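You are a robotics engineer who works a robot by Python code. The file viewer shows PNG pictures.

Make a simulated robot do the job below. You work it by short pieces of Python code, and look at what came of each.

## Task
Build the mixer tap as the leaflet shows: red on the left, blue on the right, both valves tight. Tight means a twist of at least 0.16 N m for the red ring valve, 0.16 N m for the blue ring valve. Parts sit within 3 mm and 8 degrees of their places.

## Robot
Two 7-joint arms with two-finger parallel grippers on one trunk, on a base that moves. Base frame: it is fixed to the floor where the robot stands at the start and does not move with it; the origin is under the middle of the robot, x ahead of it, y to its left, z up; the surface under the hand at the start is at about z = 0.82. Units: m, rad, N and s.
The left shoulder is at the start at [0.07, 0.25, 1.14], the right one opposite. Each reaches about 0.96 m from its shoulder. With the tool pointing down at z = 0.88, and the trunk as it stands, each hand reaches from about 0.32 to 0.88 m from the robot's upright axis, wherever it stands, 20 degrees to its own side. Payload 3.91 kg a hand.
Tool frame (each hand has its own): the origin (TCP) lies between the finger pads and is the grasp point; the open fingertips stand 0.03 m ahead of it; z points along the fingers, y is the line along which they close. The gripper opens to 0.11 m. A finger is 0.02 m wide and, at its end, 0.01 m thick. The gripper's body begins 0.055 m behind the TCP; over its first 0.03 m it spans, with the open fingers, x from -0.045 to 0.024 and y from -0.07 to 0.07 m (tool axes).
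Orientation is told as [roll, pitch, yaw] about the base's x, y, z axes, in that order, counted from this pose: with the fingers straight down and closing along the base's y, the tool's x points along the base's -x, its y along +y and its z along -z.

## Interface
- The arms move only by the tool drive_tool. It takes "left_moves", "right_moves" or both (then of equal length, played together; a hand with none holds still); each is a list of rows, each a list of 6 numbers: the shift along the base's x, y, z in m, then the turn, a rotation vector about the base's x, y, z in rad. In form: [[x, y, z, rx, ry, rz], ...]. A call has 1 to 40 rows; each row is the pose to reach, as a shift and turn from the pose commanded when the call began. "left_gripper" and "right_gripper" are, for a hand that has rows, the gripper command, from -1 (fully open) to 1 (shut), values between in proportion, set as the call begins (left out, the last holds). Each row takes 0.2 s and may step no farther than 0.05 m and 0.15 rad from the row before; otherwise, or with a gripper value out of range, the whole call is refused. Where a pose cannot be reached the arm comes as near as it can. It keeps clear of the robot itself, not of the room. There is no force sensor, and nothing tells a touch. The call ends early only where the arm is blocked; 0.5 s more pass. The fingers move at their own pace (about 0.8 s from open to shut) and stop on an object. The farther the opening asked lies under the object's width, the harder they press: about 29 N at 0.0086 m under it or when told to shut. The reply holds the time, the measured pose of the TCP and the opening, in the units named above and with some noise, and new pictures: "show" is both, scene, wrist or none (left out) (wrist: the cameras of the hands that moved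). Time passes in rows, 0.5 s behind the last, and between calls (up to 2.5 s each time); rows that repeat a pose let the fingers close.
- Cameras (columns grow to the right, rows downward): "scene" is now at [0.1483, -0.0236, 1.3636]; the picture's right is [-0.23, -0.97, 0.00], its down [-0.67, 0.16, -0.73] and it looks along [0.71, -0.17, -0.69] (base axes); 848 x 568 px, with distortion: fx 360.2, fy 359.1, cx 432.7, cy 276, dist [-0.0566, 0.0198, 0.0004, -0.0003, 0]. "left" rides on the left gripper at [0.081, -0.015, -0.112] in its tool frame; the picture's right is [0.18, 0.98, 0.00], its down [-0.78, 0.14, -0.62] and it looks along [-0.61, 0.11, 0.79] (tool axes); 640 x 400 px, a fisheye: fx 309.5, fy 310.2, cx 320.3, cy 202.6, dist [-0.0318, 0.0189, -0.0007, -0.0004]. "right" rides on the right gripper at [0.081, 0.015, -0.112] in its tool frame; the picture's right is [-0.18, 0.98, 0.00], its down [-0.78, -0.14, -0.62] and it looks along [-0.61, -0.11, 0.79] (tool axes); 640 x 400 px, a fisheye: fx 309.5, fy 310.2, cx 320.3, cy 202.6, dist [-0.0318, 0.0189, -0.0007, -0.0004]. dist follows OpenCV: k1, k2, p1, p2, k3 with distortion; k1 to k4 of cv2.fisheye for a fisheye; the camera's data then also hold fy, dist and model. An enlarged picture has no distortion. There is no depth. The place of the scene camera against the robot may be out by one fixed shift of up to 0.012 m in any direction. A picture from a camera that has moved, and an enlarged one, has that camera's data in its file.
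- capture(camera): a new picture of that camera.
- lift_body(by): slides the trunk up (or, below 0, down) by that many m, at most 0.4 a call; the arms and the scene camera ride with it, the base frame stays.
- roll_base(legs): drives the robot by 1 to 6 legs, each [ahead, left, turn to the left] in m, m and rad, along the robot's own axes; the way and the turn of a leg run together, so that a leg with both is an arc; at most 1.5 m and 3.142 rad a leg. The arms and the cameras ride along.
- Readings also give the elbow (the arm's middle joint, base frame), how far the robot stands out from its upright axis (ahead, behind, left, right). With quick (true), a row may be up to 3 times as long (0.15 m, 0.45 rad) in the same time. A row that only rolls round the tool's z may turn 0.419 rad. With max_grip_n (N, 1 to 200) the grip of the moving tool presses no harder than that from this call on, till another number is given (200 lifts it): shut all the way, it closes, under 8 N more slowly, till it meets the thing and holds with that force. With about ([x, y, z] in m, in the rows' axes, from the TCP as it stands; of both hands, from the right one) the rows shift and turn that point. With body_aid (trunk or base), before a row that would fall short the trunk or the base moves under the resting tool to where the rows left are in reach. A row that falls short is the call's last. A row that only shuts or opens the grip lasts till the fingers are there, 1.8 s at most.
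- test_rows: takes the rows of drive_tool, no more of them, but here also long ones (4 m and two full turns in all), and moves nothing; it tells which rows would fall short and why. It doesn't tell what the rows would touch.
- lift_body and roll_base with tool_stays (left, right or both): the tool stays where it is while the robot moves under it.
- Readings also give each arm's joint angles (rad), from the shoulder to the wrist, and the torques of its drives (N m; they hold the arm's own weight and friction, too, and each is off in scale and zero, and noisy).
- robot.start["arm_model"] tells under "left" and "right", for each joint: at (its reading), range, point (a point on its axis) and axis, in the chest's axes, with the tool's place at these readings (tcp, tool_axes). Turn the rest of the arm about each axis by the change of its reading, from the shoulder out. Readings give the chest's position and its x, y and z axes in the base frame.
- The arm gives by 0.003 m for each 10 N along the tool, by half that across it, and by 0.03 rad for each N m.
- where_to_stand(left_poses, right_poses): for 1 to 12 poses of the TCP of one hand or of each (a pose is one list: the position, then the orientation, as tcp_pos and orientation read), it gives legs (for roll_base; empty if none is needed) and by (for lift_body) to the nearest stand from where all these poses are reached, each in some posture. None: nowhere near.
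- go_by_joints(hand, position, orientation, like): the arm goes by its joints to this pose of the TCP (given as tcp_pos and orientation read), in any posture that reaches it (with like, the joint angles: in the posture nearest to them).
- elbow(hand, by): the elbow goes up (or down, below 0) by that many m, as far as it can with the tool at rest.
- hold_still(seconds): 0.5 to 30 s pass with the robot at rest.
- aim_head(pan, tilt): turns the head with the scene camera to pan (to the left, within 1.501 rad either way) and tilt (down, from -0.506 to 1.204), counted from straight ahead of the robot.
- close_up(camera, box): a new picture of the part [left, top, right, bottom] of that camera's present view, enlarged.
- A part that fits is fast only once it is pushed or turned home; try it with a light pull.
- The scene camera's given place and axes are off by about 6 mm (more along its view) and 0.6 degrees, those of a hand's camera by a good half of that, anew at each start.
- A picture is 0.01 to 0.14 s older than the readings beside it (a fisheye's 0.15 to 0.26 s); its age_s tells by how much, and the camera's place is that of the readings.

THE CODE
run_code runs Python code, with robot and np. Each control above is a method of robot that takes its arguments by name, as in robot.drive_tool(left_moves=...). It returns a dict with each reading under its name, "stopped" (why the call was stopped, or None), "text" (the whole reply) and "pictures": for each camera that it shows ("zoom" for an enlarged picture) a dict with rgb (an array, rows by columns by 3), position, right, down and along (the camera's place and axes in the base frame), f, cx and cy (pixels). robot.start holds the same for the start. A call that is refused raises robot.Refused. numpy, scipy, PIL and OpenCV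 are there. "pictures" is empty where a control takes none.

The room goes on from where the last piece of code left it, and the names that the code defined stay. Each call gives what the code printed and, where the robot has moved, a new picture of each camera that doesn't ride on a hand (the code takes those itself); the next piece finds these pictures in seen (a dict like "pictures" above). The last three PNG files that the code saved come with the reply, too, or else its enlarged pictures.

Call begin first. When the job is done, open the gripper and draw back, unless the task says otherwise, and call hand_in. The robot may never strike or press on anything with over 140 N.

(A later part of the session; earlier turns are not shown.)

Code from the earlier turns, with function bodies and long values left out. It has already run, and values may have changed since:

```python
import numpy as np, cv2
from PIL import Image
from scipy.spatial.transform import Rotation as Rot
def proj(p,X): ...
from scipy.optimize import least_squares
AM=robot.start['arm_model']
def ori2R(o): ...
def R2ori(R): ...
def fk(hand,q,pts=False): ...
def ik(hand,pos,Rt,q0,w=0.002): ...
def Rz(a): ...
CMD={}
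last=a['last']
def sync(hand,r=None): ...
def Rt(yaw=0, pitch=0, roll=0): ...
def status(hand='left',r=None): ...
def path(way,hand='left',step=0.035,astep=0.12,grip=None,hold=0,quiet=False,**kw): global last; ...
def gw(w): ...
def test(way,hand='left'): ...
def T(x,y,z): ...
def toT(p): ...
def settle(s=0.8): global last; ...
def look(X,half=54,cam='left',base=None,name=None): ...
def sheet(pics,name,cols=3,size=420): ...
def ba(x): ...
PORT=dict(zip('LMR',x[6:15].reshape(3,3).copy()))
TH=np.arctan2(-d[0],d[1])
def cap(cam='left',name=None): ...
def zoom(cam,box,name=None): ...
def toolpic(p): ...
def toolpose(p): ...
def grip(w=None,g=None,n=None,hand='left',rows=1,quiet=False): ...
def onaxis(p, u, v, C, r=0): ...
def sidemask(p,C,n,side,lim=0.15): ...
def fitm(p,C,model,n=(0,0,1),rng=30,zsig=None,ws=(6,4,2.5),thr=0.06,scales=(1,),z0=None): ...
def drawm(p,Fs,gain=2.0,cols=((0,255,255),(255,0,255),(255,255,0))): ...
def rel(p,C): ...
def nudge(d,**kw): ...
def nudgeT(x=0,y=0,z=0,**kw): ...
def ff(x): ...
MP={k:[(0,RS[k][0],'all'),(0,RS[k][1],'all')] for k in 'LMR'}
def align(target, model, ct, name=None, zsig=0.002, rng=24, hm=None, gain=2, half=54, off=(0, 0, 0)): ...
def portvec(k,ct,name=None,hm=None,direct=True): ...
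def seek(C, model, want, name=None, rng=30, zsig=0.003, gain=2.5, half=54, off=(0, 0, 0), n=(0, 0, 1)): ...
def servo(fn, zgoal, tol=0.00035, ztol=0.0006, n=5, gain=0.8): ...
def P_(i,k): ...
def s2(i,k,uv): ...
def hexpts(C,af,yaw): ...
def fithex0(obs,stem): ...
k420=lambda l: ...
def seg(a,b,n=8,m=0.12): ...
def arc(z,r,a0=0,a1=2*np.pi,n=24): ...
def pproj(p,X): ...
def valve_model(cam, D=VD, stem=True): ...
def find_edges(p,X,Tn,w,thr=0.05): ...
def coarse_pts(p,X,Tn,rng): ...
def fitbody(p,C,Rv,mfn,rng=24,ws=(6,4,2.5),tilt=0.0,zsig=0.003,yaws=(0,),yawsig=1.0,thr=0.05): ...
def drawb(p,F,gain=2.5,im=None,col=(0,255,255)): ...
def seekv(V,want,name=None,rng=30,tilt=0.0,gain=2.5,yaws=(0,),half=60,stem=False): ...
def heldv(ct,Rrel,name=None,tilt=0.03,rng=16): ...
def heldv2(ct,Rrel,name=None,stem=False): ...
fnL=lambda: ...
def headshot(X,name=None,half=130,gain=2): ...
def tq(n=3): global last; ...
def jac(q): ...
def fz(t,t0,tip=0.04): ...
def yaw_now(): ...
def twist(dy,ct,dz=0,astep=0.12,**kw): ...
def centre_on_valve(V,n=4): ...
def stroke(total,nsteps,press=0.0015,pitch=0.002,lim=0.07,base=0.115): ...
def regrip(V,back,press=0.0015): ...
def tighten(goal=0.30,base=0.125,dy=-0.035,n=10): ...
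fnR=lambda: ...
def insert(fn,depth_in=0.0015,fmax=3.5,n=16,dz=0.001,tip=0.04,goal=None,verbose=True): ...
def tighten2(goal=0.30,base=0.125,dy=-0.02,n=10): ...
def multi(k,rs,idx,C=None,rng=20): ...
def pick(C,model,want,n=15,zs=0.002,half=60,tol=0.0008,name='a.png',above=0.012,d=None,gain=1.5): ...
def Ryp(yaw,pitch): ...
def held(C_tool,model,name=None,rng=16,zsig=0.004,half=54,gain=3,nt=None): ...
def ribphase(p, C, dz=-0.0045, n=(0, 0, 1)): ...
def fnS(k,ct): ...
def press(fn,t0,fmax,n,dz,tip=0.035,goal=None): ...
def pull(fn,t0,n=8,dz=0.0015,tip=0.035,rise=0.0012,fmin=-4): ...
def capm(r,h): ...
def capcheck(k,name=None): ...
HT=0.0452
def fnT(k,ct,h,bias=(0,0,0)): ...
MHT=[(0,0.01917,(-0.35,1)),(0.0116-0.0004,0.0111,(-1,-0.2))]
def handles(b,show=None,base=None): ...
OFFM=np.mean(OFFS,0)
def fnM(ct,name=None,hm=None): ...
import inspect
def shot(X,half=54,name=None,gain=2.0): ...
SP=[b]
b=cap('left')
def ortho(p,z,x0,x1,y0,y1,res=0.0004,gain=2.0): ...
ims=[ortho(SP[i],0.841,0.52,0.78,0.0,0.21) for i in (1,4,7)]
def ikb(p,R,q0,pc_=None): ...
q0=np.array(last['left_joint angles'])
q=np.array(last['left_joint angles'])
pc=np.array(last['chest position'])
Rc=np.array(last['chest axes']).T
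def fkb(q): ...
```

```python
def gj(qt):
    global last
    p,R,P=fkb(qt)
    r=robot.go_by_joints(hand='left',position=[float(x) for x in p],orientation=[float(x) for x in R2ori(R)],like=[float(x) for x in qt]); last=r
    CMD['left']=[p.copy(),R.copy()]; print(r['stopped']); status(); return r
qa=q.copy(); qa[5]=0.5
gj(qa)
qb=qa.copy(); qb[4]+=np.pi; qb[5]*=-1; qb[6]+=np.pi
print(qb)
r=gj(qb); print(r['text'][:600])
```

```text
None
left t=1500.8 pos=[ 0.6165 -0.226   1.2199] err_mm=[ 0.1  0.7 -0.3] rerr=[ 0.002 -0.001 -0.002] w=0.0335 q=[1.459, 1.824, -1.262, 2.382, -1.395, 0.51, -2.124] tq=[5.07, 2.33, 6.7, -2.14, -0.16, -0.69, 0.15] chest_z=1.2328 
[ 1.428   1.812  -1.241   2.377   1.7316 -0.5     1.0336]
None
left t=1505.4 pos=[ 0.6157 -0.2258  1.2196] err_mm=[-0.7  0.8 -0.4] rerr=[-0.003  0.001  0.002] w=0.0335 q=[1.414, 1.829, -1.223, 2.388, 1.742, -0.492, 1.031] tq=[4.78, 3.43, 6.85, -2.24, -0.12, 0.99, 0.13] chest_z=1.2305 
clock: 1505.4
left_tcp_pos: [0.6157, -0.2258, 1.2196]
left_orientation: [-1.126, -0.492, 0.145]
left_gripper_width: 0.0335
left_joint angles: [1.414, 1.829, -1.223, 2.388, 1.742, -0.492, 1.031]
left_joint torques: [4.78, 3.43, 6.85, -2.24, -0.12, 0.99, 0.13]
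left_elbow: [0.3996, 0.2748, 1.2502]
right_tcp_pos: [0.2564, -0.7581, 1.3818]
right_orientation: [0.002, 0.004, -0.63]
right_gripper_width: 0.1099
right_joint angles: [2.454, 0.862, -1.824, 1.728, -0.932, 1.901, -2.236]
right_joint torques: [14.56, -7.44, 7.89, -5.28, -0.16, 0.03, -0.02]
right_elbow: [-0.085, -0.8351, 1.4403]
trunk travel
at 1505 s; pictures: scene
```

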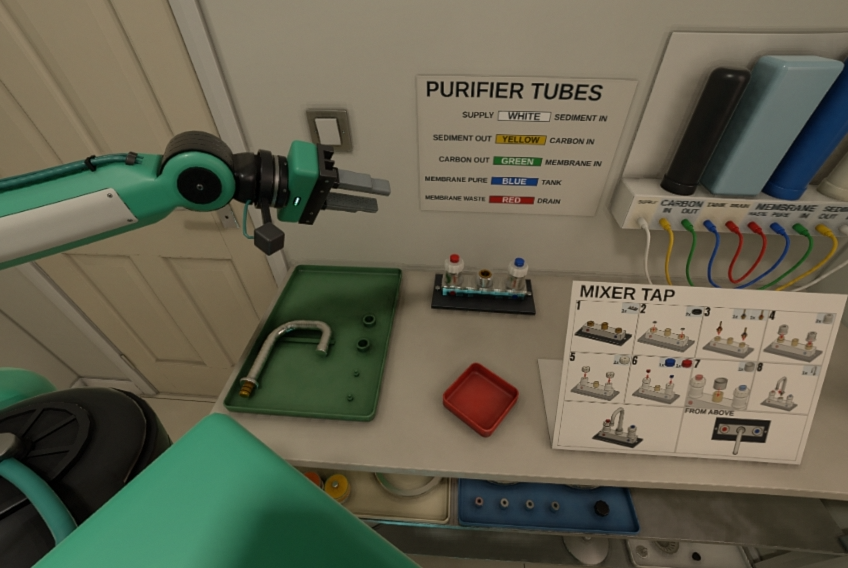

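```python
al=np.radians(45); Rp=Rt(0,al); Rf=Rt(-np.pi/2,0,-al)
HG=0.078; G=0.0195
pf=PORT['M']+[0,0,HG]-Rf[:,2]*G
print(toT(pf))
way=[(T(0.66,-0.2,1.15),Rt(-0.8,0,-0.6)),(pf+T(-0.07,0,0.08),Rf)]
test(way+[(pf+[0,0,0.03],Rf)])
path(way); settle(1.0)
q=np.array(last['left_joint angles']); pc=np.array(last['chest position']); Rc=np.array(last['chest axes']).T
print(np.round([toT(x) for x in fkb(q)[2]],3))
b=cap('left','a.png')
```

```text
[ 0.8768 -0.3015  0.9858]
every row is in reach
left t=1509.0 pos=[ 0.7436 -0.4357  1.0655] err_mm=[ 1.1  0.8 -0.3] rerr=[-0.     0.002 -0.002] w=0.0335 q=[1.234, 0.969, -1.162, 1.581, 1.831, -1.038, -0.653] tq=[29.93, 5.12, 8.45, 1.13, 0.13, 0.7, 0.19] chest_z=1.2328 
[[ 0.214 -0.115  1.233]
 [ 0.247 -0.047  1.233]
 [ 0.348  0.014  1.21 ]
 [ 0.595  0.139  1.16 ]
 [ 0.673  0.049  1.171]
 [ 0.805 -0.163  1.203]
 [ 0.805 -0.202  1.164]]
at 1510 s; pictures: scene, a.png
```

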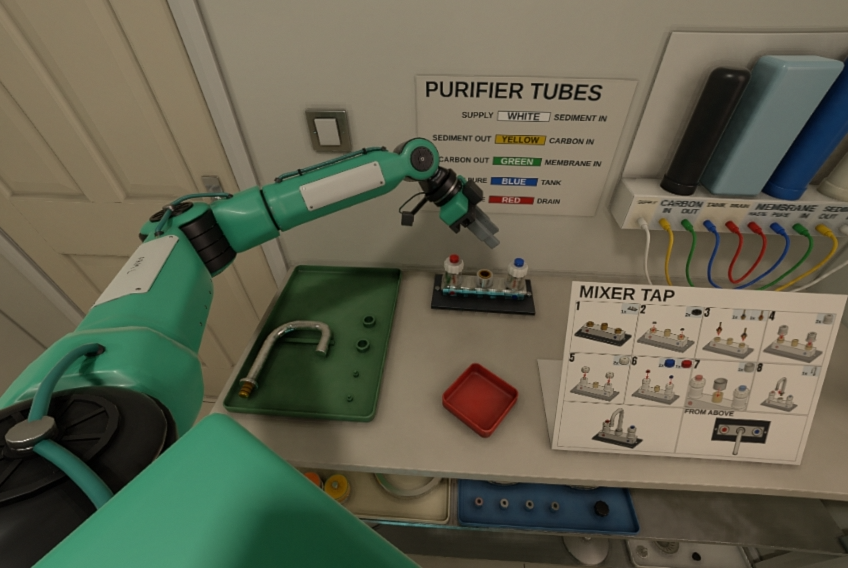

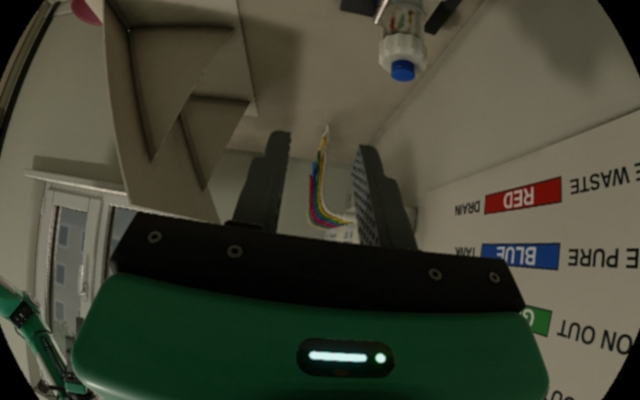

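```python
HG=0.070
pf=PORT['M']+[0,0,HG]-Rf[:,2]*G
path([(pf+T(-0.03,0,0.05),Rf)],step=0.02,quiet=True)
path([(pf+T(0,0,0.03),Rf)],step=0.008); settle(1.0)
b=cap('left','a.png')
p=look(PORT['M'],half=60,base=b); Image.fromarray(np.clip(np.asarray(p['rgb'])*2.0,0,255).astype(np.uint8)).save('b.png')
print(proj(b,PORT['M']),proj(p,PORT['M']))
print(MP, OFFM, HT, MHT)
h=headshot(PORT['M']+[0,0,0.02],'c.png',half=260)
```

```text
left t=1512.7 pos=[ 0.8098 -0.4474  1.0082] err_mm=[-1.7  1.2  0.4] rerr=[ 0.001  0.003 -0.   ] w=0.0335 q=[1.176, 0.845, -1.138, 1.285, 1.866, -1.061, -0.883] tq=[32.19, 6.11, 8.08, 2.19, 0.23, 0.59, 0.24] chest_z=1.2314 
[343.4948  12.651 ] [314.3264 107.3111]
{'L': [(0, np.float64(0.015895510275047868), 'all'), (0, np.float64(0.010374220400091939), 'all')], 'M': [(0, np.float64(0.01493366179840091), 'all'), (0, np.float64(0.011105086195782349), 'all')], 'R': [(0, np.float64(0.015895510275047868), 'all'), (0, np.float64(0.010374220400091939), 'all')]} [-0.0004 -0.0005 -0.033 ] 0.0452 [(0, 0.01917, (-0.35, 1)), (0.0112, 0.0111, (-1, -0.2))]
at 1514 s; pictures: scene, a.png, b.png, c.png
```

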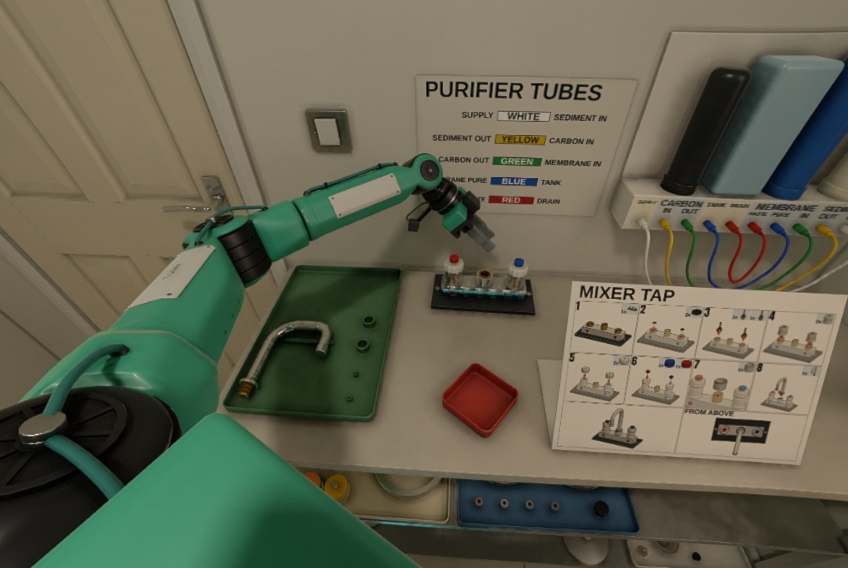

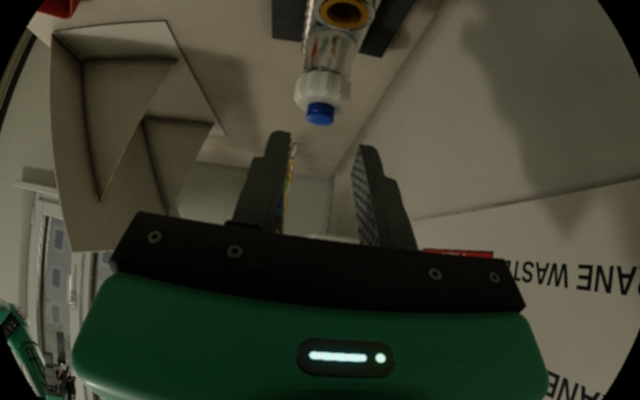

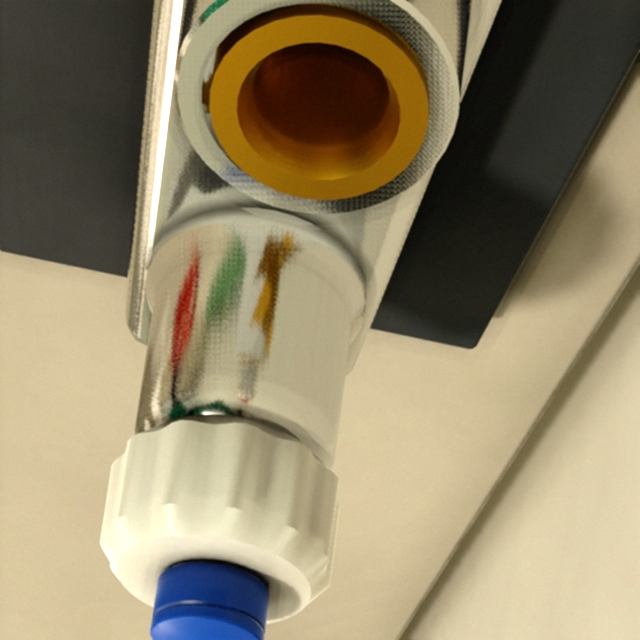

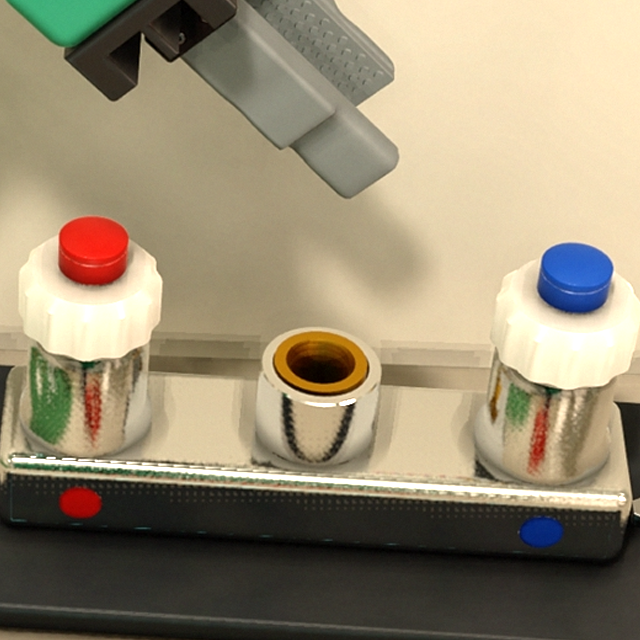

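```python
Fw=fitm(p,PORT['M'],MP['M'],rng=20,zsig=0.003); print('wrist',toT(Fw['C']),Fw['inl'],Fw['tot'],Fw['rms'],'tool',rel(p,Fw['C'])*1000)
sc=cap('scene'); ph=look(PORT['M']+[0,0,0.02],half=70,cam='scene',base=sc)
Fh=fitm(ph,PORT['M'],MP['M'],rng=30,zsig=0.0005,ws=(4,3,2)); print('head',toT(Fh['C']),Fh['inl'],Fh['tot'],Fh['rms'])
PMW=Fw['C'].copy(); PMH=Fh['C'].copy()
sheet([drawm(p,[Fw],2),drawm(ph,[Fh],2)],'b.png',cols=2,size=640)
pp=T(0.5585+HG,0.1432,0.8405)-Rp[:,2]*G
way=[(pf+T(-0.03,0,0.06),Rf),(pf+T(-0.12,0.05,0.10),Rf),(T(0.68,0.03,1.05),Rt(0)),(T(0.66,0.143,0.98),Rt(0,0.5)),(pp+[0,0,0.06],Rp)]
test(way+[(pp,Rp)])
path(way); settle(1.0)
b=cap('left','a.png')
```

```text
wrist [ 0.8774 -0.315   0.8953] 153 161 0.05627886471887801 tool [70.5316  1.2489 89.5962]
head [ 0.8805 -0.3173  0.8937] 77 142 0.07893758895338898
every row is in reach
left t=1520.7 pos=[0.6602 0.0283 0.9143] err_mm=[ 2.8 -1.7  0. ] rerr=[-0.001  0.002  0.001] w=0.0335 q=[1.0, 1.464, -1.417, 1.497, 1.894, -1.855, 0.464] tq=[13.23, 13.38, 6.67, -0.86, 0.06, -0.42, 0.1] chest_z=1.2324
at 1522 s; pictures: scene, b.png, a.png
```

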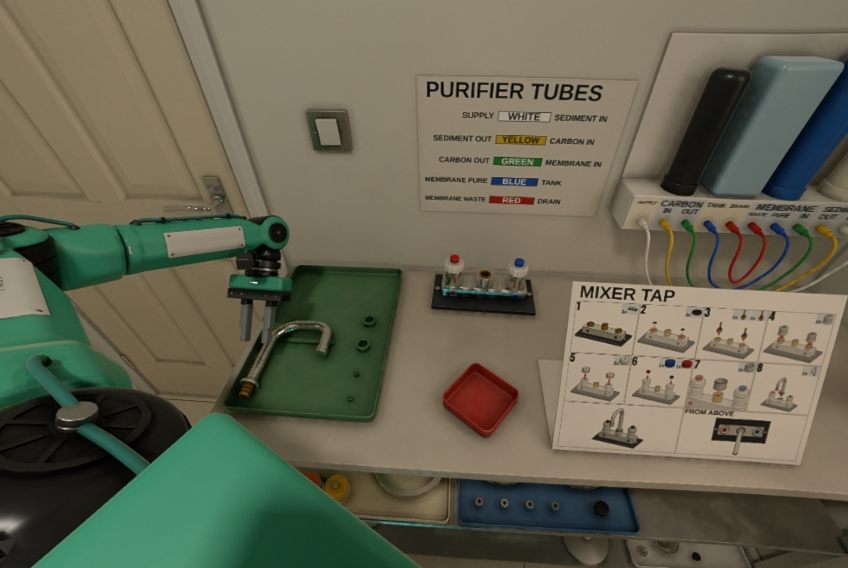

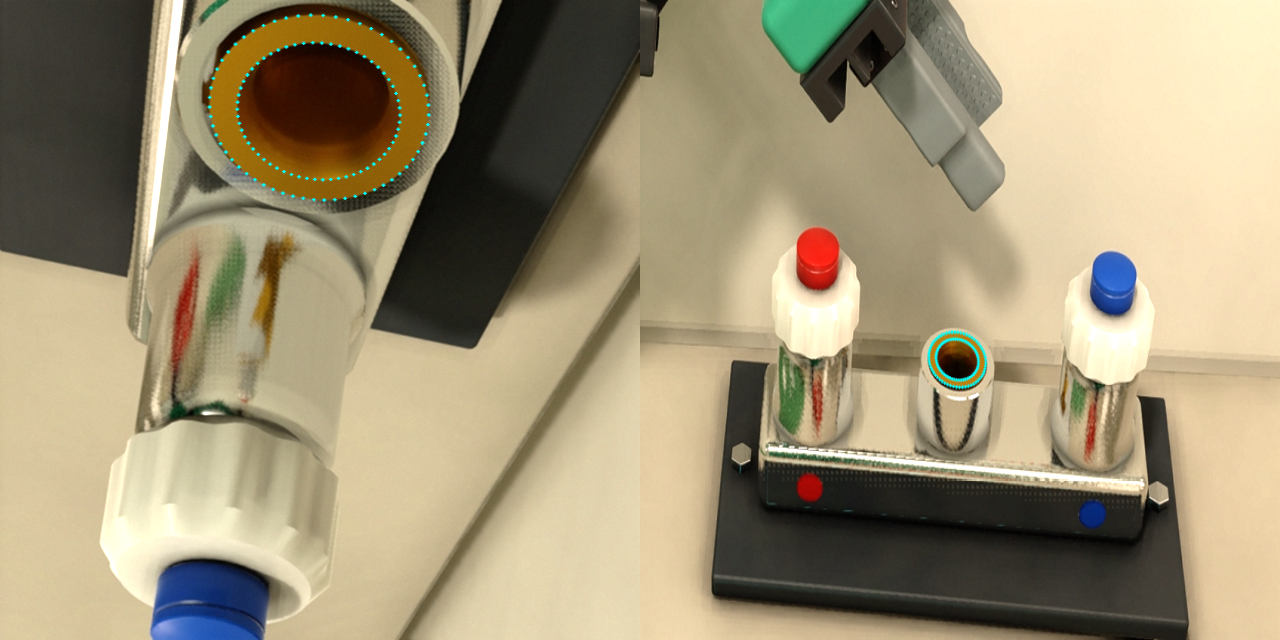

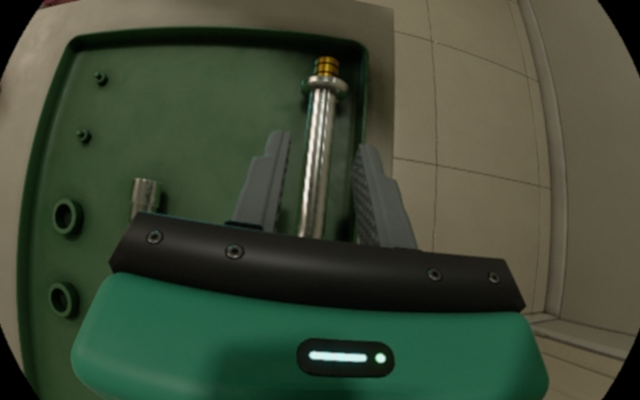

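```python
SH=dict(rs=0.009,Ls=0.025,rf=0.018,tf=0.005,rt=0.010,H=0.161,R1=0.05,R2=0.03,W=0.120,hn=0.090,rn=0.0115,ln=0.018)
def sil(c,t,r,o):
    v=o-c; v=v-t*np.sum(v*t,1)[:,None]; D=np.linalg.norm(v,axis=1)[:,None]; a=v/D; b=np.cross(t,a); cs=r/D; sn=np.sqrt(np.clip(1-cs**2,0,1))
    return np.r_[c+r*(cs*a+sn*b),c+r*(cs*a-sn*b)],np.r_[t,t]
def spm(o,S=None,parts='sfrab',ref=None):
    # spout frame: origin under the flange, z up the riser, x the outreach
    S=S or SH; ref=o if ref is None else ref; P=[];Tn=[]; ez=np.array([0,0,1.])
    def add(x): P.append(x[0]); Tn.append(x[1])
    def line(a,b,r,n): c,t=seg(a,b,n,0.0); add(sil(c,t,r,o))
    az=np.arctan2(ref[1],ref[0])
    if 's' in parts:
        z1=-0.002 if ref[2]<0.0 else max(-0.018,-0.002-0.0155*ref[2]/np.hypot(*ref[:2]))
        line([0,0,-S['Ls']+0.003],[0,0,z1],S['rs'],8)
    if 'f' in parts:
        line([0,0,0.001],[0,0,S['tf']-0.001],S['rf'],3)
        add(arc(0,S['rf'],az-1.3,az+1.3,16))
        if ref[2]>0.02: add(arc(S['tf'],S['rf'],az+1.65,az+2.35,6)); add(arc(S['tf'],S['rf'],az-2.35,az-1.65,6))
    if 'r' in parts: line([0,0,0.025],[0,0,S['H']-S['R1']],S['rt'],20)
    if 'q' in parts: line([0,0,0.022],[0,0,0.058],S['rt'],14)
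    if 'a' in parts:
        th=np.linspace(0.08,1.5,10); add(sil(np.stack([S['R1']*(1-np.cos(th)),0*th,S['H']-S['R1']+S['R1']*np.sin(th)],1),np.stack([np.sin(th),0*th,np.cos(th)],1),S['rt'],o))
        line([S['R1'],0,S['H']],[S['W']-S['R2'],0,S['H']],S['rt'],8)
    if 'b' in parts:
        th=np.linspace(0.1,1.5,7); add(sil(np.stack([S['W']-S['R2']+S['R2']*np.sin(th),0*th,S['H']-S['R2']+S['R2']*np.cos(th)],1),np.stack([np.cos(th),0*th,-np.sin(th)],1),S['rt'],o))
        line([S['W'],0,S['H']-S['R2']],[S['W'],0,S['hn']+S['ln']+0.003],S['rt'],4)
    if 'b' in parts or 'n' in parts:
        line([S['W'],0,S['hn']+0.002],[S['W'],0,S['hn']+S['ln']-0.002],S['rn'],5)
        az2=np.arctan2(ref[1],ref[0]-S['W']); p_,t_=arc(S['hn'],S['rn'],az2-1.2,az2+1.2,7) if ref[2]>S['hn'] else arc(S['hn'],S['rn'],az2+np.pi-1.2,az2+np.pi+1.2,7); add((p_+[S['W'],0,0],t_))
    return np.concatenate(P),np.concatenate(Tn)
def fitsp(pics,C,Rv,parts,free=(),ws=(8,5,3,2.5),prior=None,shift=0,S=None,thr=0.05):
    S=dict(S or SH); n=len(pics); parts=[parts]*n if isinstance(parts,str) else parts
    x=np.r_[C,0,0,0,[S[k] for k in free],np.zeros(3*n if shift else 0)]; x0=x.copy()
    def un(x,i):
        S2=dict(S); S2.update(zip(free,x[6:6+len(free)])); c=x[:3]+(x[6+len(free)+3*i:][:3] if shift else 0); return c,Rv@Rot.from_rotvec(x[3:6]).as_matrix(),S2
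    refs=[Rv.T@(np.array(p['position'])-C) for p in pics]
    def pts(x,i):
        c,R,S2=un(x,i); P,Tn=spm(R.T@(np.array(pics[i]['position'])-c),S2,parts[i],refs[i]); return c+P@R.T,Tn@R.T
    for w in ws:
        E=[find_edges(pics[i],*pts(x,i),w,thr) for i in range(n)]
        def raw(x): return np.concatenate([np.sum((pproj(pics[i],pts(x,i)[0][ok])-e[ok])*nn[ok],1) for i,(e,nn,ok) in enumerate(E)])
        def f(x):
            r=raw(x); out=[np.sign(r)*np.sqrt(np.log1p(r**2)),(x[6:6+len(free)]-x0[6:6+len(free)])/0.003]
            if shift: out.append(x[6+len(free):]/shift)
            if prior: out.append(prior(*un(x,0)[:2]))
            return np.concatenate(out)
        x=least_squares(f,x,x_scale=[.001]*3+[.01]*3+[.001]*(len(x)-6)).x
    r=raw(x); c,R,S2=un(x,0)
    return dict(C=x[:3],R=R,S=S2,Xs=[pts(x,i)[0] for i in range(n)],inl=int((np.abs(r)<1.5).sum()),tot=len(r),rms=float(np.sqrt(np.mean(r[np.abs(r)<1.5]**2))),x=x)
def drawsp(pics,F,name,gain=2,size=640,cols=None):
    sheet([drawb(p,dict(X=X),gain,col=(255,0,255)) for p,X in zip(pics,F['Xs'])],name,cols=cols or len(pics),size=size)
R_l=Rz(TH+0.021)@np.array([[0,0,1],[-1,0,0],[0,-1,0.]])
print(np.linalg.det(R_l))
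C_l=T(0.5585,0.1415,0.8405)
for i,dy in ((1,0),(4,0.002),(7,-0.001)):
    F=fitsp([SP[i]],C_l+T(0,dy,0),R_l,'sfrab',free=('rs','rf','rt','H','R1','R2','W','hn','rn'),prior=lambda c,R:np.r_[(c[2]-0.8405)/0.0001,R[2,2]/0.001,R[2,0]/0.001])
    print(toT(F['C']),toT(F['R'][:,2]),F['inl'],F['tot'],F['rms'],{k:round(v*1000,2) for k,v in F['S'].items()})
    if i==4: drawsp([SP[i]],F,'a.png',size=1000); F4=F
```

```text
1.0000000000000007
[0.5564 0.1426 0.8405] [0.9993 0.0383 0.0001] 108 130 0.6704083379996669 {'rs': np.float64(8.66), 'Ls': 25.0, 'rf': np.float64(19.28), 'tf': 5.0, 'rt': np.float64(7.5), 'H': np.float64(162.69), 'R1': np.float64(56.28), 'R2': np.float64(29.4), 'W': np.float64(120.91), 'hn': np.float64(92.03), 'rn': np.float64(7.39), 'ln': 18.0}
[0.558  0.1438 0.8405] [ 0.9996  0.0281 -0.0001] 140 143 0.3879127423232428 {'rs': np.float64(8.92), 'Ls': 25.0, 'rf': np.float64(17.95), 'tf': 5.0, 'rt': np.float64(9.62), 'H': np.float64(161.71), 'R1': np.float64(54.69), 'R2': np.float64(31.1), 'W': np.float64(120.71), 'hn': np.float64(92.27), 'rn': np.float64(8.64), 'ln': 18.0}
[0.5571 0.141  0.8405] [0.9995 0.0313 0.0001] 105 123 0.5012506997464349 {'rs': np.float64(8.87), 'Ls': 25.0, 'rf': np.float64(17.87), 'tf': 5.0, 'rt': np.float64(7.96), 'H': np.float64(158.99), 'R1': np.float64(50.86), 'R2': np.float64(32.29), 'W': np.float64(121.03), 'hn': np.float64(92.73), 'rn': np.float64(9.99), 'ln': 18.0}
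at 1522 s; pictures: a.png
```

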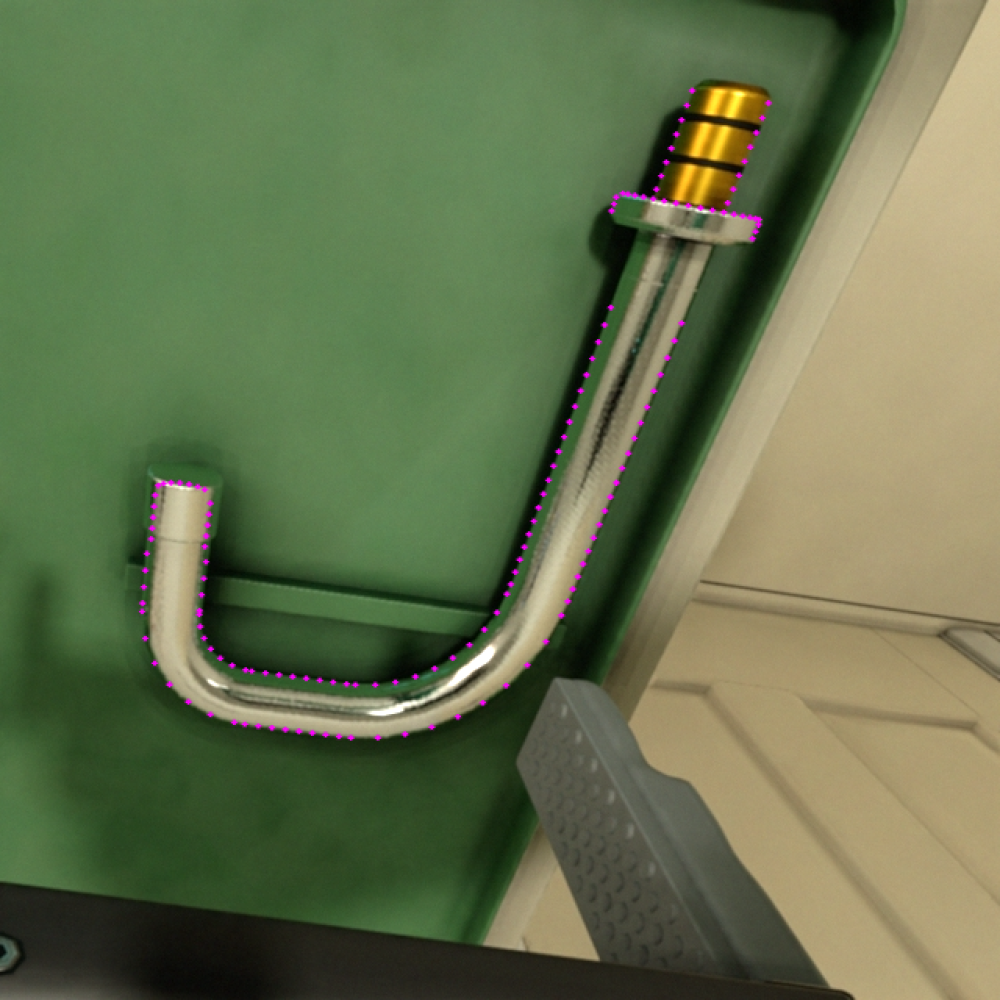

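```python
SH.update(H=0.1605,R1=0.052,R2=0.03,W=0.1205,hn=0.091)
YW=0.028; Rp=Ryp(YW,al); R_l=Rz(TH+YW)@np.array([[0,0,1],[-1,0,0],[0,-1,0.]]); C_l=T(0.5575,0.142,0.8405)
pp=C_l+R_l[:,2]*HG-Rp[:,2]*G
path([(pp+[0,0,0.025],Rp)],step=0.01); settle(1.2)
b=cap('left','a.png')
p1=look(C_l+R_l[:,2]*0.012,half=60,base=b)
pr=lambda c,R:np.r_[(c[2]-0.8405)/0.001,R[2,2]/0.003,R[2,0]/0.001]
F=fitsp([p1],C_l,R_l,'sfq',prior=pr,ws=(14,8,5,3))
print(toT(F['C']),toT(F['R'][:,2]),F['inl'],F['tot'],F['rms'])
print('grip point in tool',rel(p1,F['C']+F['R'][:,2]*HG)*1000)
drawsp([p1],F,'b.png',size=900)
headshot(C_l+R_l[:,2]*HG,'c.png',half=280)
```

```text
left t=1523.0 pos=[0.6561 0.0307 0.8784] err_mm=[-0.5 -0.6 -0.9] rerr=[-0.002 -0.002  0.006] w=0.0335 q=[0.944, 1.438, -1.438, 1.457, 1.901, -1.777, 0.45] tq=[14.47, 16.05, 6.95, -0.5, 0.18, -0.39, 0.15] chest_z=1.232 
[0.5555 0.1408 0.8404] [ 0.9995  0.0326 -0.0014] 58 69 0.6045274476892672
grip point in tool [-16.8938   1.2592  39.185 ]
at 1524 s; pictures: scene, a.png, b.png, c.png
```

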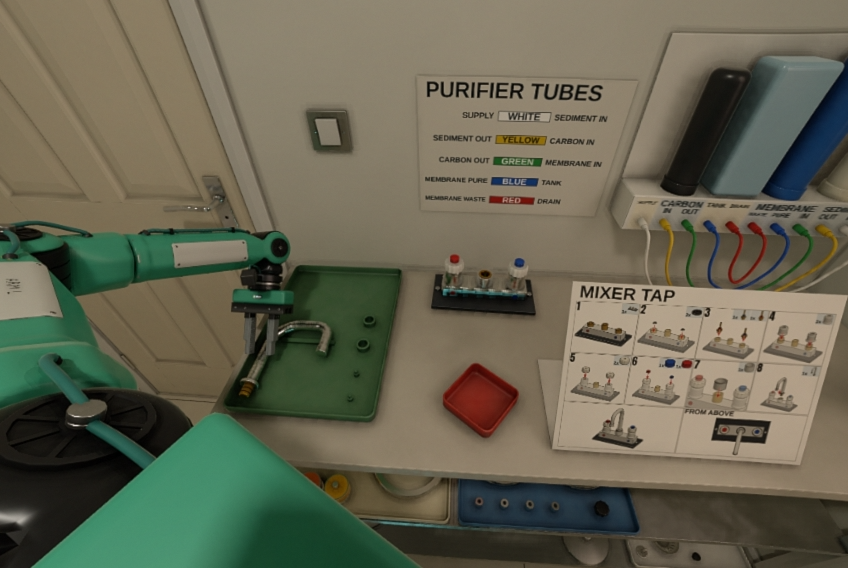

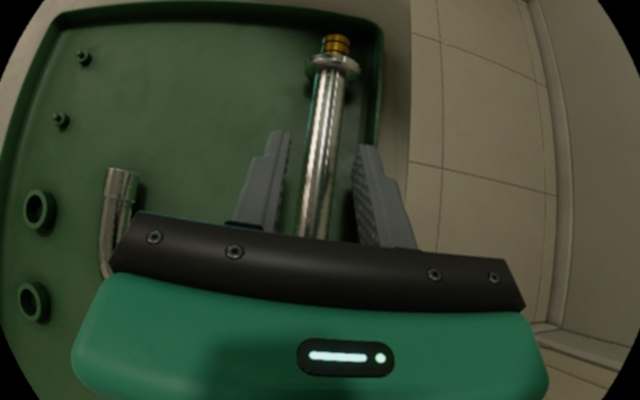

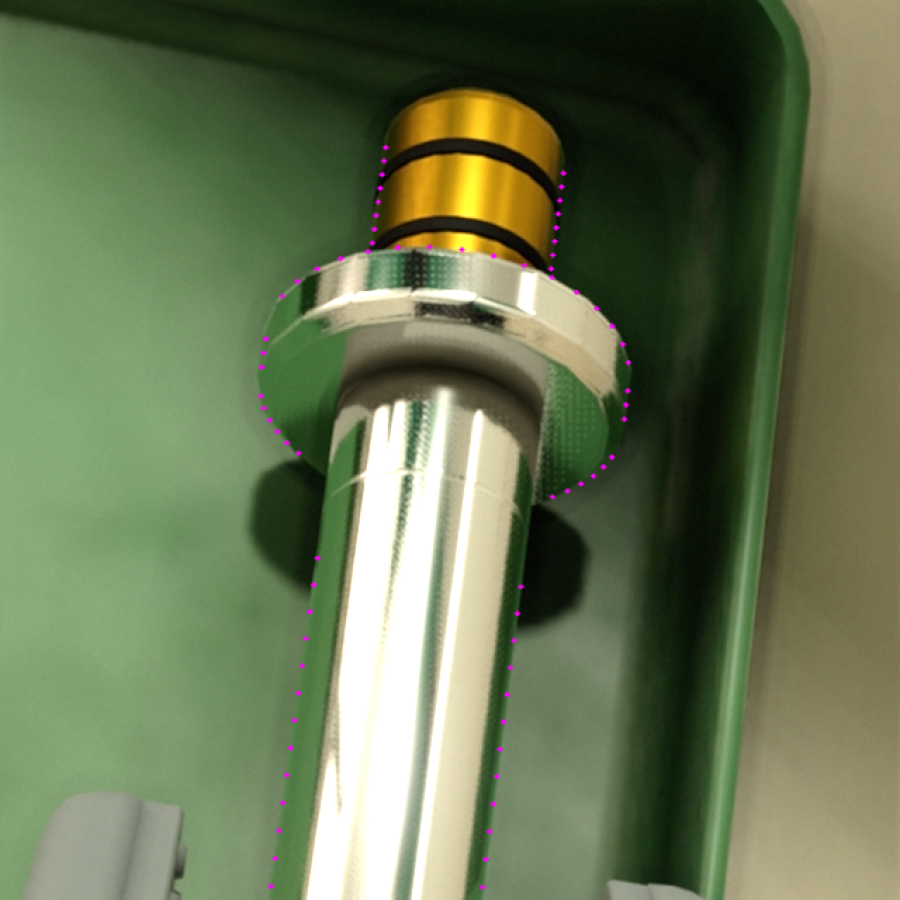

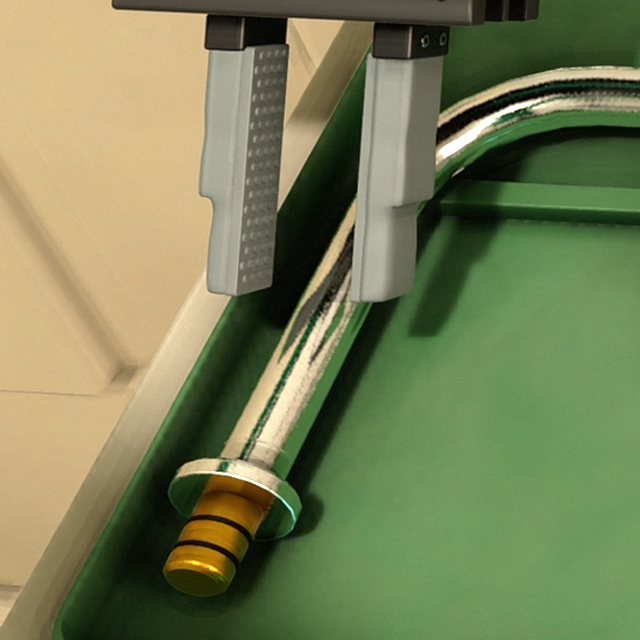

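```python
WANT=np.array([-0.001,0.0003,0.019])
def spfit(Ct,Rtl,name=None,pr=None,parts='sfq',ws=(10,6,4,3)):
    b=cap('left'); t,R=toolpose(b); C=t+R@Ct; Rv=R@Rtl
    p=look(C+Rv[:,2]*0.012,half=60,base=b)
    F=fitsp([p],C,Rv,parts,prior=pr or (lambda c,R_:np.r_[Rot.from_matrix(Rv.T@R_).as_rotvec()/[0.03,0.03,0.001]]),ws=ws)
    ct=rel(p,F['C']); Rt_=toolpose(p)[1].T@F['R']
    print('flange in tool',np.round(ct*1000,2),'axis',np.round(Rt_[:,2],4),'grip pt',np.round((ct+Rt_[:,2]*HG)*1000,2),F['inl'],F['tot'],round(F['rms'],2))
    if name: drawsp([p],F,name,size=900)
    return ct,Rt_,F,p
ct=rel(p1,F['C']); Rtl=toolpose(p1)[1].T@F['R']
t0=tq()
e=ct+Rtl[:,2]*HG-WANT; mv=Rp@e+[0,0,0.006]; nudge(mv,step=0.006,quiet=True); t=tq(); print(fz(t,t0,0.03))
ct,Rtl,F,p=spfit(ct-Rp.T@mv,Rtl,pr=pr)
e=ct+Rtl[:,2]*HG-WANT; mv=Rp@e; print(toT(mv)); nudge(mv,step=0.003); t=tq(); print(fz(t,t0,0.03))
ct,Rtl,F,p=spfit(ct-Rp.T@mv,Rtl,'b.png',pr=pr)
b=cap('left','a.png')
headshot(C_l+R_l[:,2]*HG,'c.png',half=280)
```

```text
[ 0.1 -0.1  0.1]
flange in tool [45.36 -0.69 73.07] axis [-0.7089 -0.0004 -0.7053] grip pt [-4.26 -0.72 23.7 ] 56 66 0.63
[-0.001  -0.001  -0.0056]
left t=1528.9 pos=[0.6535 0.0326 0.8537] err_mm=[ 1.   0.8 -0.4] rerr=[-0.    -0.     0.005] w=0.0335 q=[0.908, 1.414, -1.452, 1.428, 1.894, -1.731, 0.428] tq=[14.68, 16.35, 6.55, -1.02, 0.07, -0.44, 0.18] chest_z=1.232 
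[ 0.1 -0.1 -0.1]
flange in tool [48.45 -0.18 68.78] axis [-0.7087 -0.0007 -0.7055] grip pt [-1.16 -0.23 19.39] 50 64 0.6
at 1530 s; pictures: scene, b.png, a.png, c.png
```

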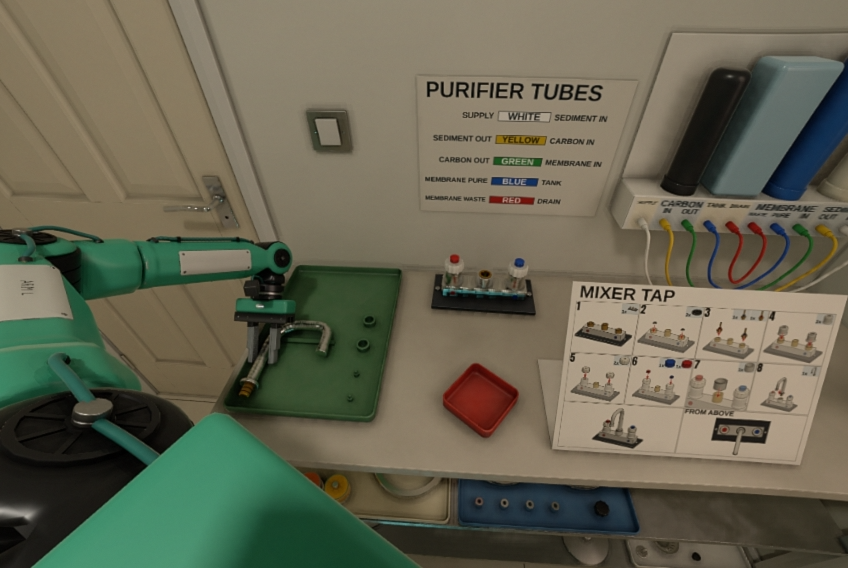

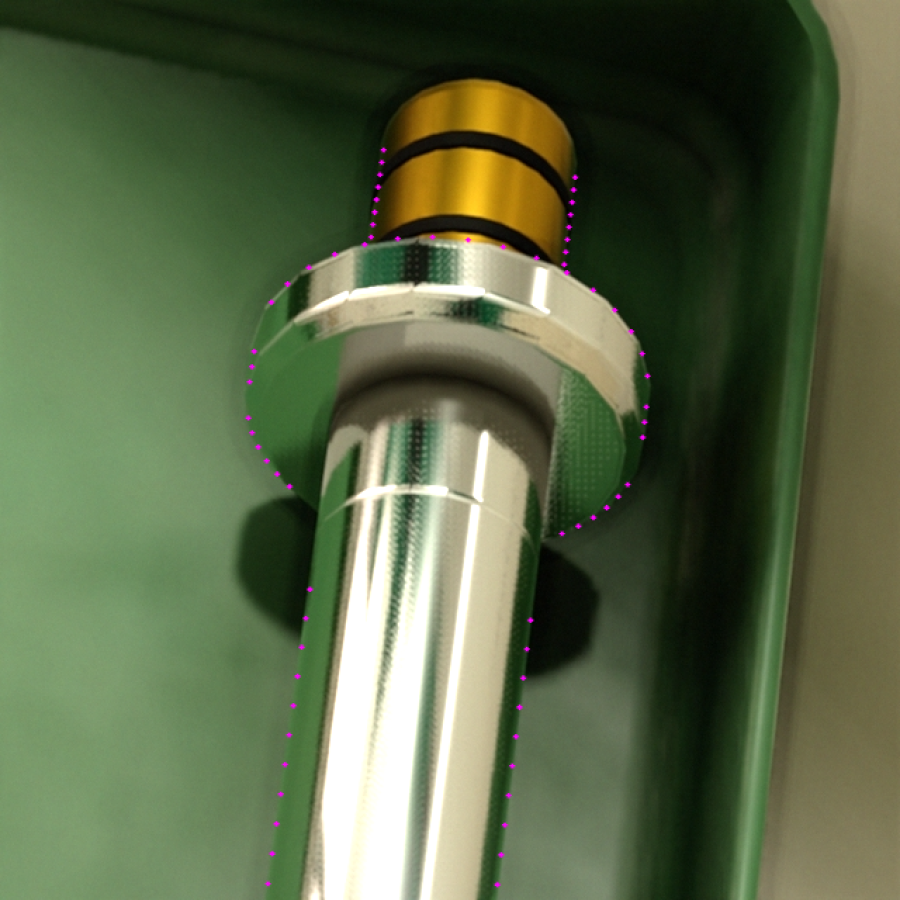

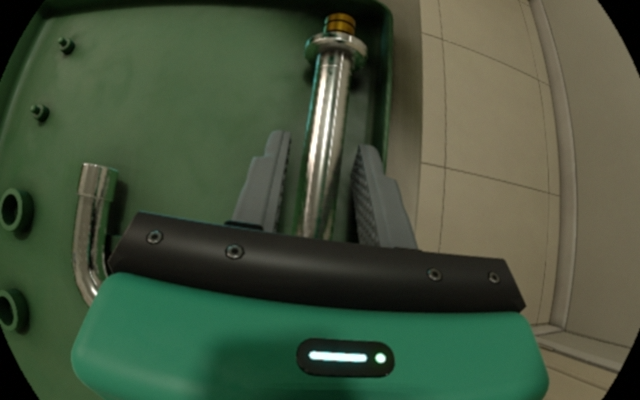

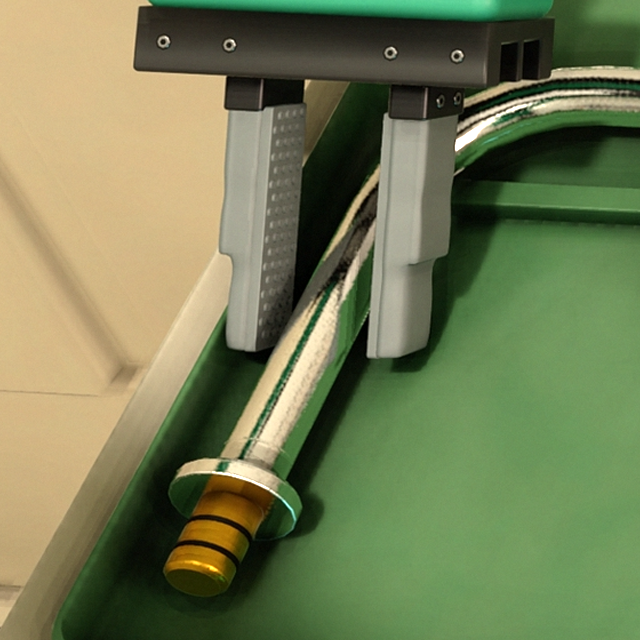

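```python
nudge(T(0,-0.0003,-0.0007),quiet=True)
grip(g=1,n=15,quiet=True); settle(1.0); grip(g=1,n=200); settle(1.0)
def noz():
    p=zoom('left',[30,110,170,250]); return p
n0=noz(); ct0,Rtl0,F,p=spfit(ct,Rtl,pr=pr); t0=tq(2)
nudge([0,0,0.015],step=0.005); n1=noz(); settle(0.5); n2=noz(); t=tq(2); n3=noz()
print(fz(t,t0,0.02))
sheet([np.clip(np.asarray(n['rgb'])*2.0,0,255) for n in (n0,n1,n2,n3)],'b.png',cols=4,size=400)
ct1,Rtl1,F,p=spfit(ct0,Rtl0,'a.png')
headshot(C_l+R_l[:,2]*HG+R_l[:,0]*0.05,'c.png',half=280)
```

```text
left t=1533.8 pos=[0.6526 0.0317 0.8547] err_mm=[0.1 0.2 1.3] rerr=[-0.001  0.003  0.003] w=0.0194 q=[0.904, 1.41, -1.452, 1.426, 1.895, -1.731, 0.428] tq=[14.9, 15.4, 6.47, -0.89, 0.28, -0.49, 0.12] chest_z=1.232 
flange in tool [48.78 -0.03 68.95] axis [-0.704  -0.0161 -0.7101] grip pt [-0.5  -1.16 19.25] 30 49 0.74
left t=1537.2 pos=[0.6528 0.0313 0.8692] err_mm=[ 0.3 -0.2  0.8] rerr=[0.001 0.006 0.004] w=0.0194 q=[0.918, 1.429, -1.436, 1.449, 1.899, -1.759, 0.442] tq=[14.75, 16.38, 7.17, -0.66, 0.3, -0.57, 0.08] chest_z=1.232 
[-0.8  0.2 -2.1]
flange in tool [48.78  0.29 67.4 ] axis [-0.7127  0.0096 -0.7014] grip pt [-1.12  0.96 18.3 ] 45 66 0.59
at 1539 s; pictures: scene, b.png, a.png, c.png
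```

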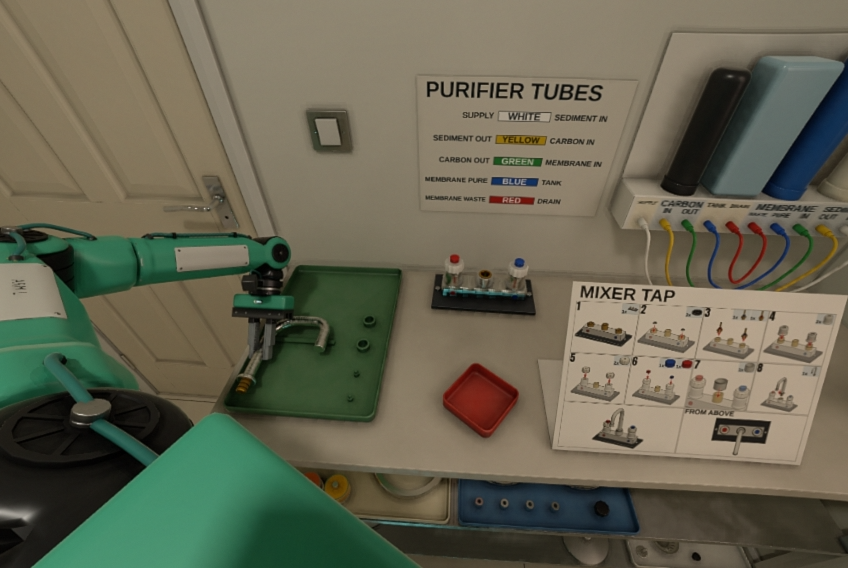

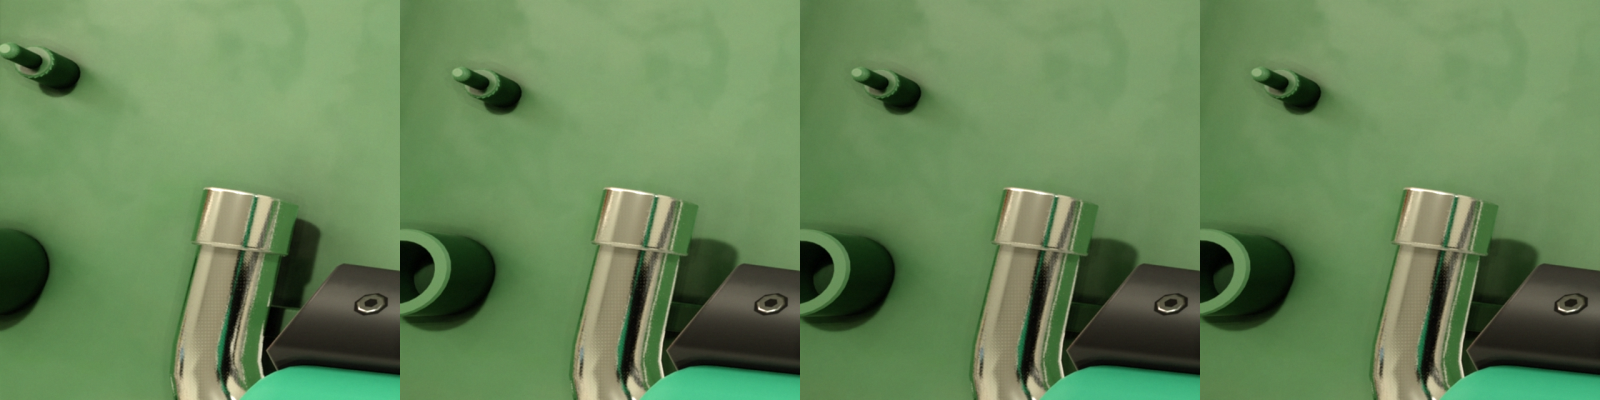

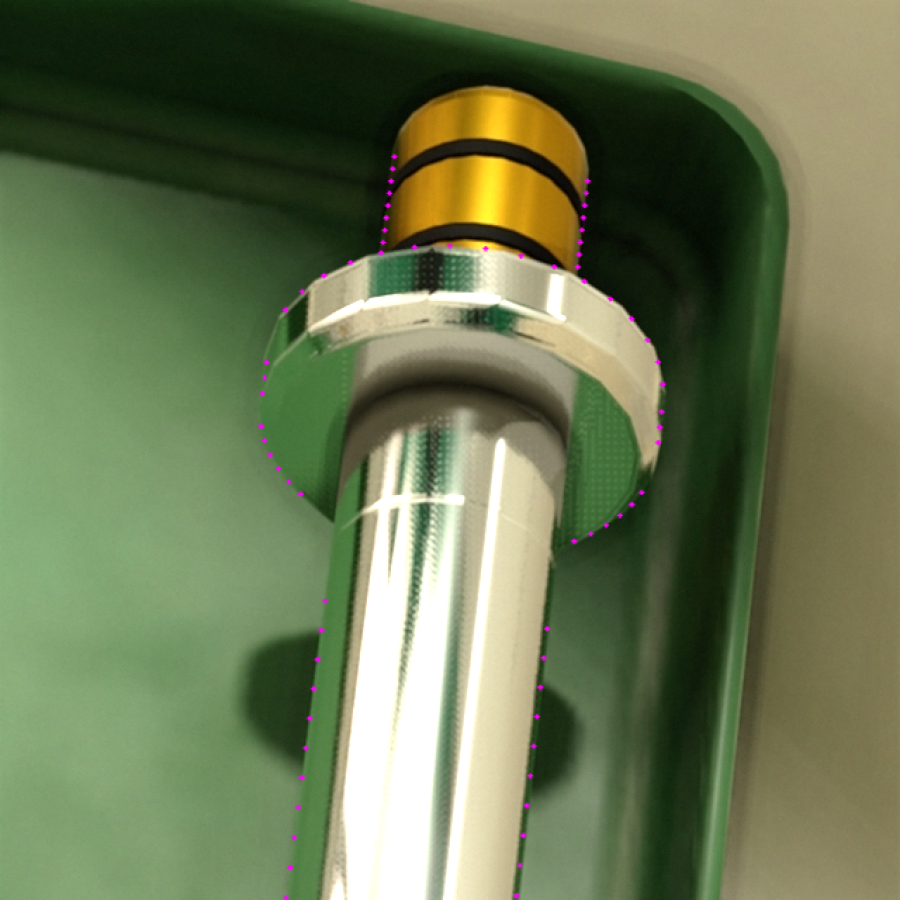

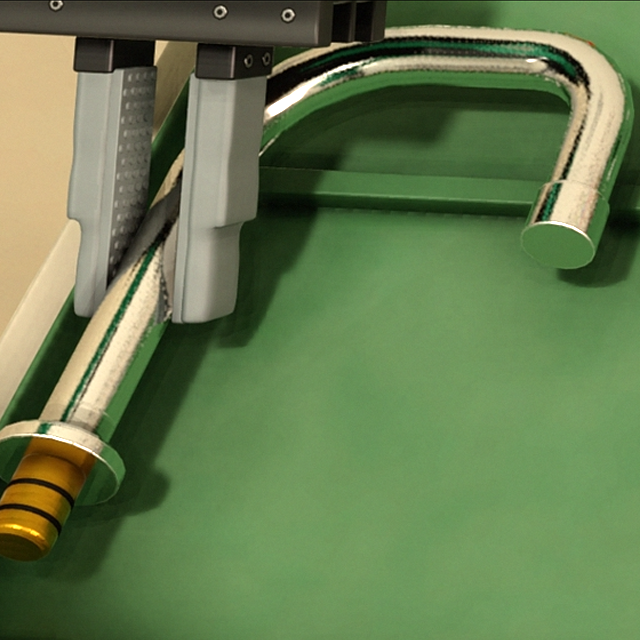

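```python
print(np.abs(Ryp(-np.pi/2,-al)-Rf).max())
way=[(CMD['left'][0]+[0,0,0.05],Rp),(T(0.66,0.13,0.99),Rt(0,0.55)),(T(0.70,0.05,1.05),Rt(0,0)),(T(0.74,-0.10,1.07),Ryp(-0.5,-0.55)),(T(0.77,-0.24,1.07),Ryp(-1.1,-al)),(pf+T(-0.07,0,0.08),Rf)]
test(way+[(pf+[0,0,0.04],Rf),(pf,Rf)])
path(way[:3],step=0.02,astep=0.07); n4=noz()
path(way[3:],step=0.025,astep=0.08); settle(1.2); n5=noz()
sheet([np.clip(np.asarray(n['rgb'])*2.0,0,255) for n in (n0,n4,n5)],'b.png',cols=3,size=400)
ct2,Rtl2,F,p=spfit(ct1,Rtl1,'a.png')
b=cap('left','c.png')
```

```text
2.220446049250313e-16
every row is in reach
left t=1542.1 pos=[ 0.698  -0.0729  1.0501] err_mm=[-0.1 -1.1  0.1] rerr=[-0.001 -0.005  0.001] w=0.0194 q=[1.154, 1.6, -1.124, 1.969, 1.59, -1.59, 0.827] tq=[13.38, 10.06, 8.46, -1.1, -0.06, 0.27, 0.09] chest_z=1.2274 
left t=1548.2 pos=[ 0.7435 -0.4383  1.0546] err_mm=[ 1.  -1.8 -3.2] rerr=[-0.001 -0.003  0.003] w=0.0194 q=[1.168, 0.953, -1.075, 1.592, 1.777, -1.065, -0.634] tq=[30.12, 6.3, 9.5, 1.5, 0.57, 0.85, 0.19] chest_z=1.2251 
flange in tool [48.92  0.15 66.53] axis [-0.7137  0.0144 -0.7003] grip pt [-1.04  1.16 17.5 ] 54 63 0.6
at 1549 s; pictures: scene, b.png, a.png, c.png
```

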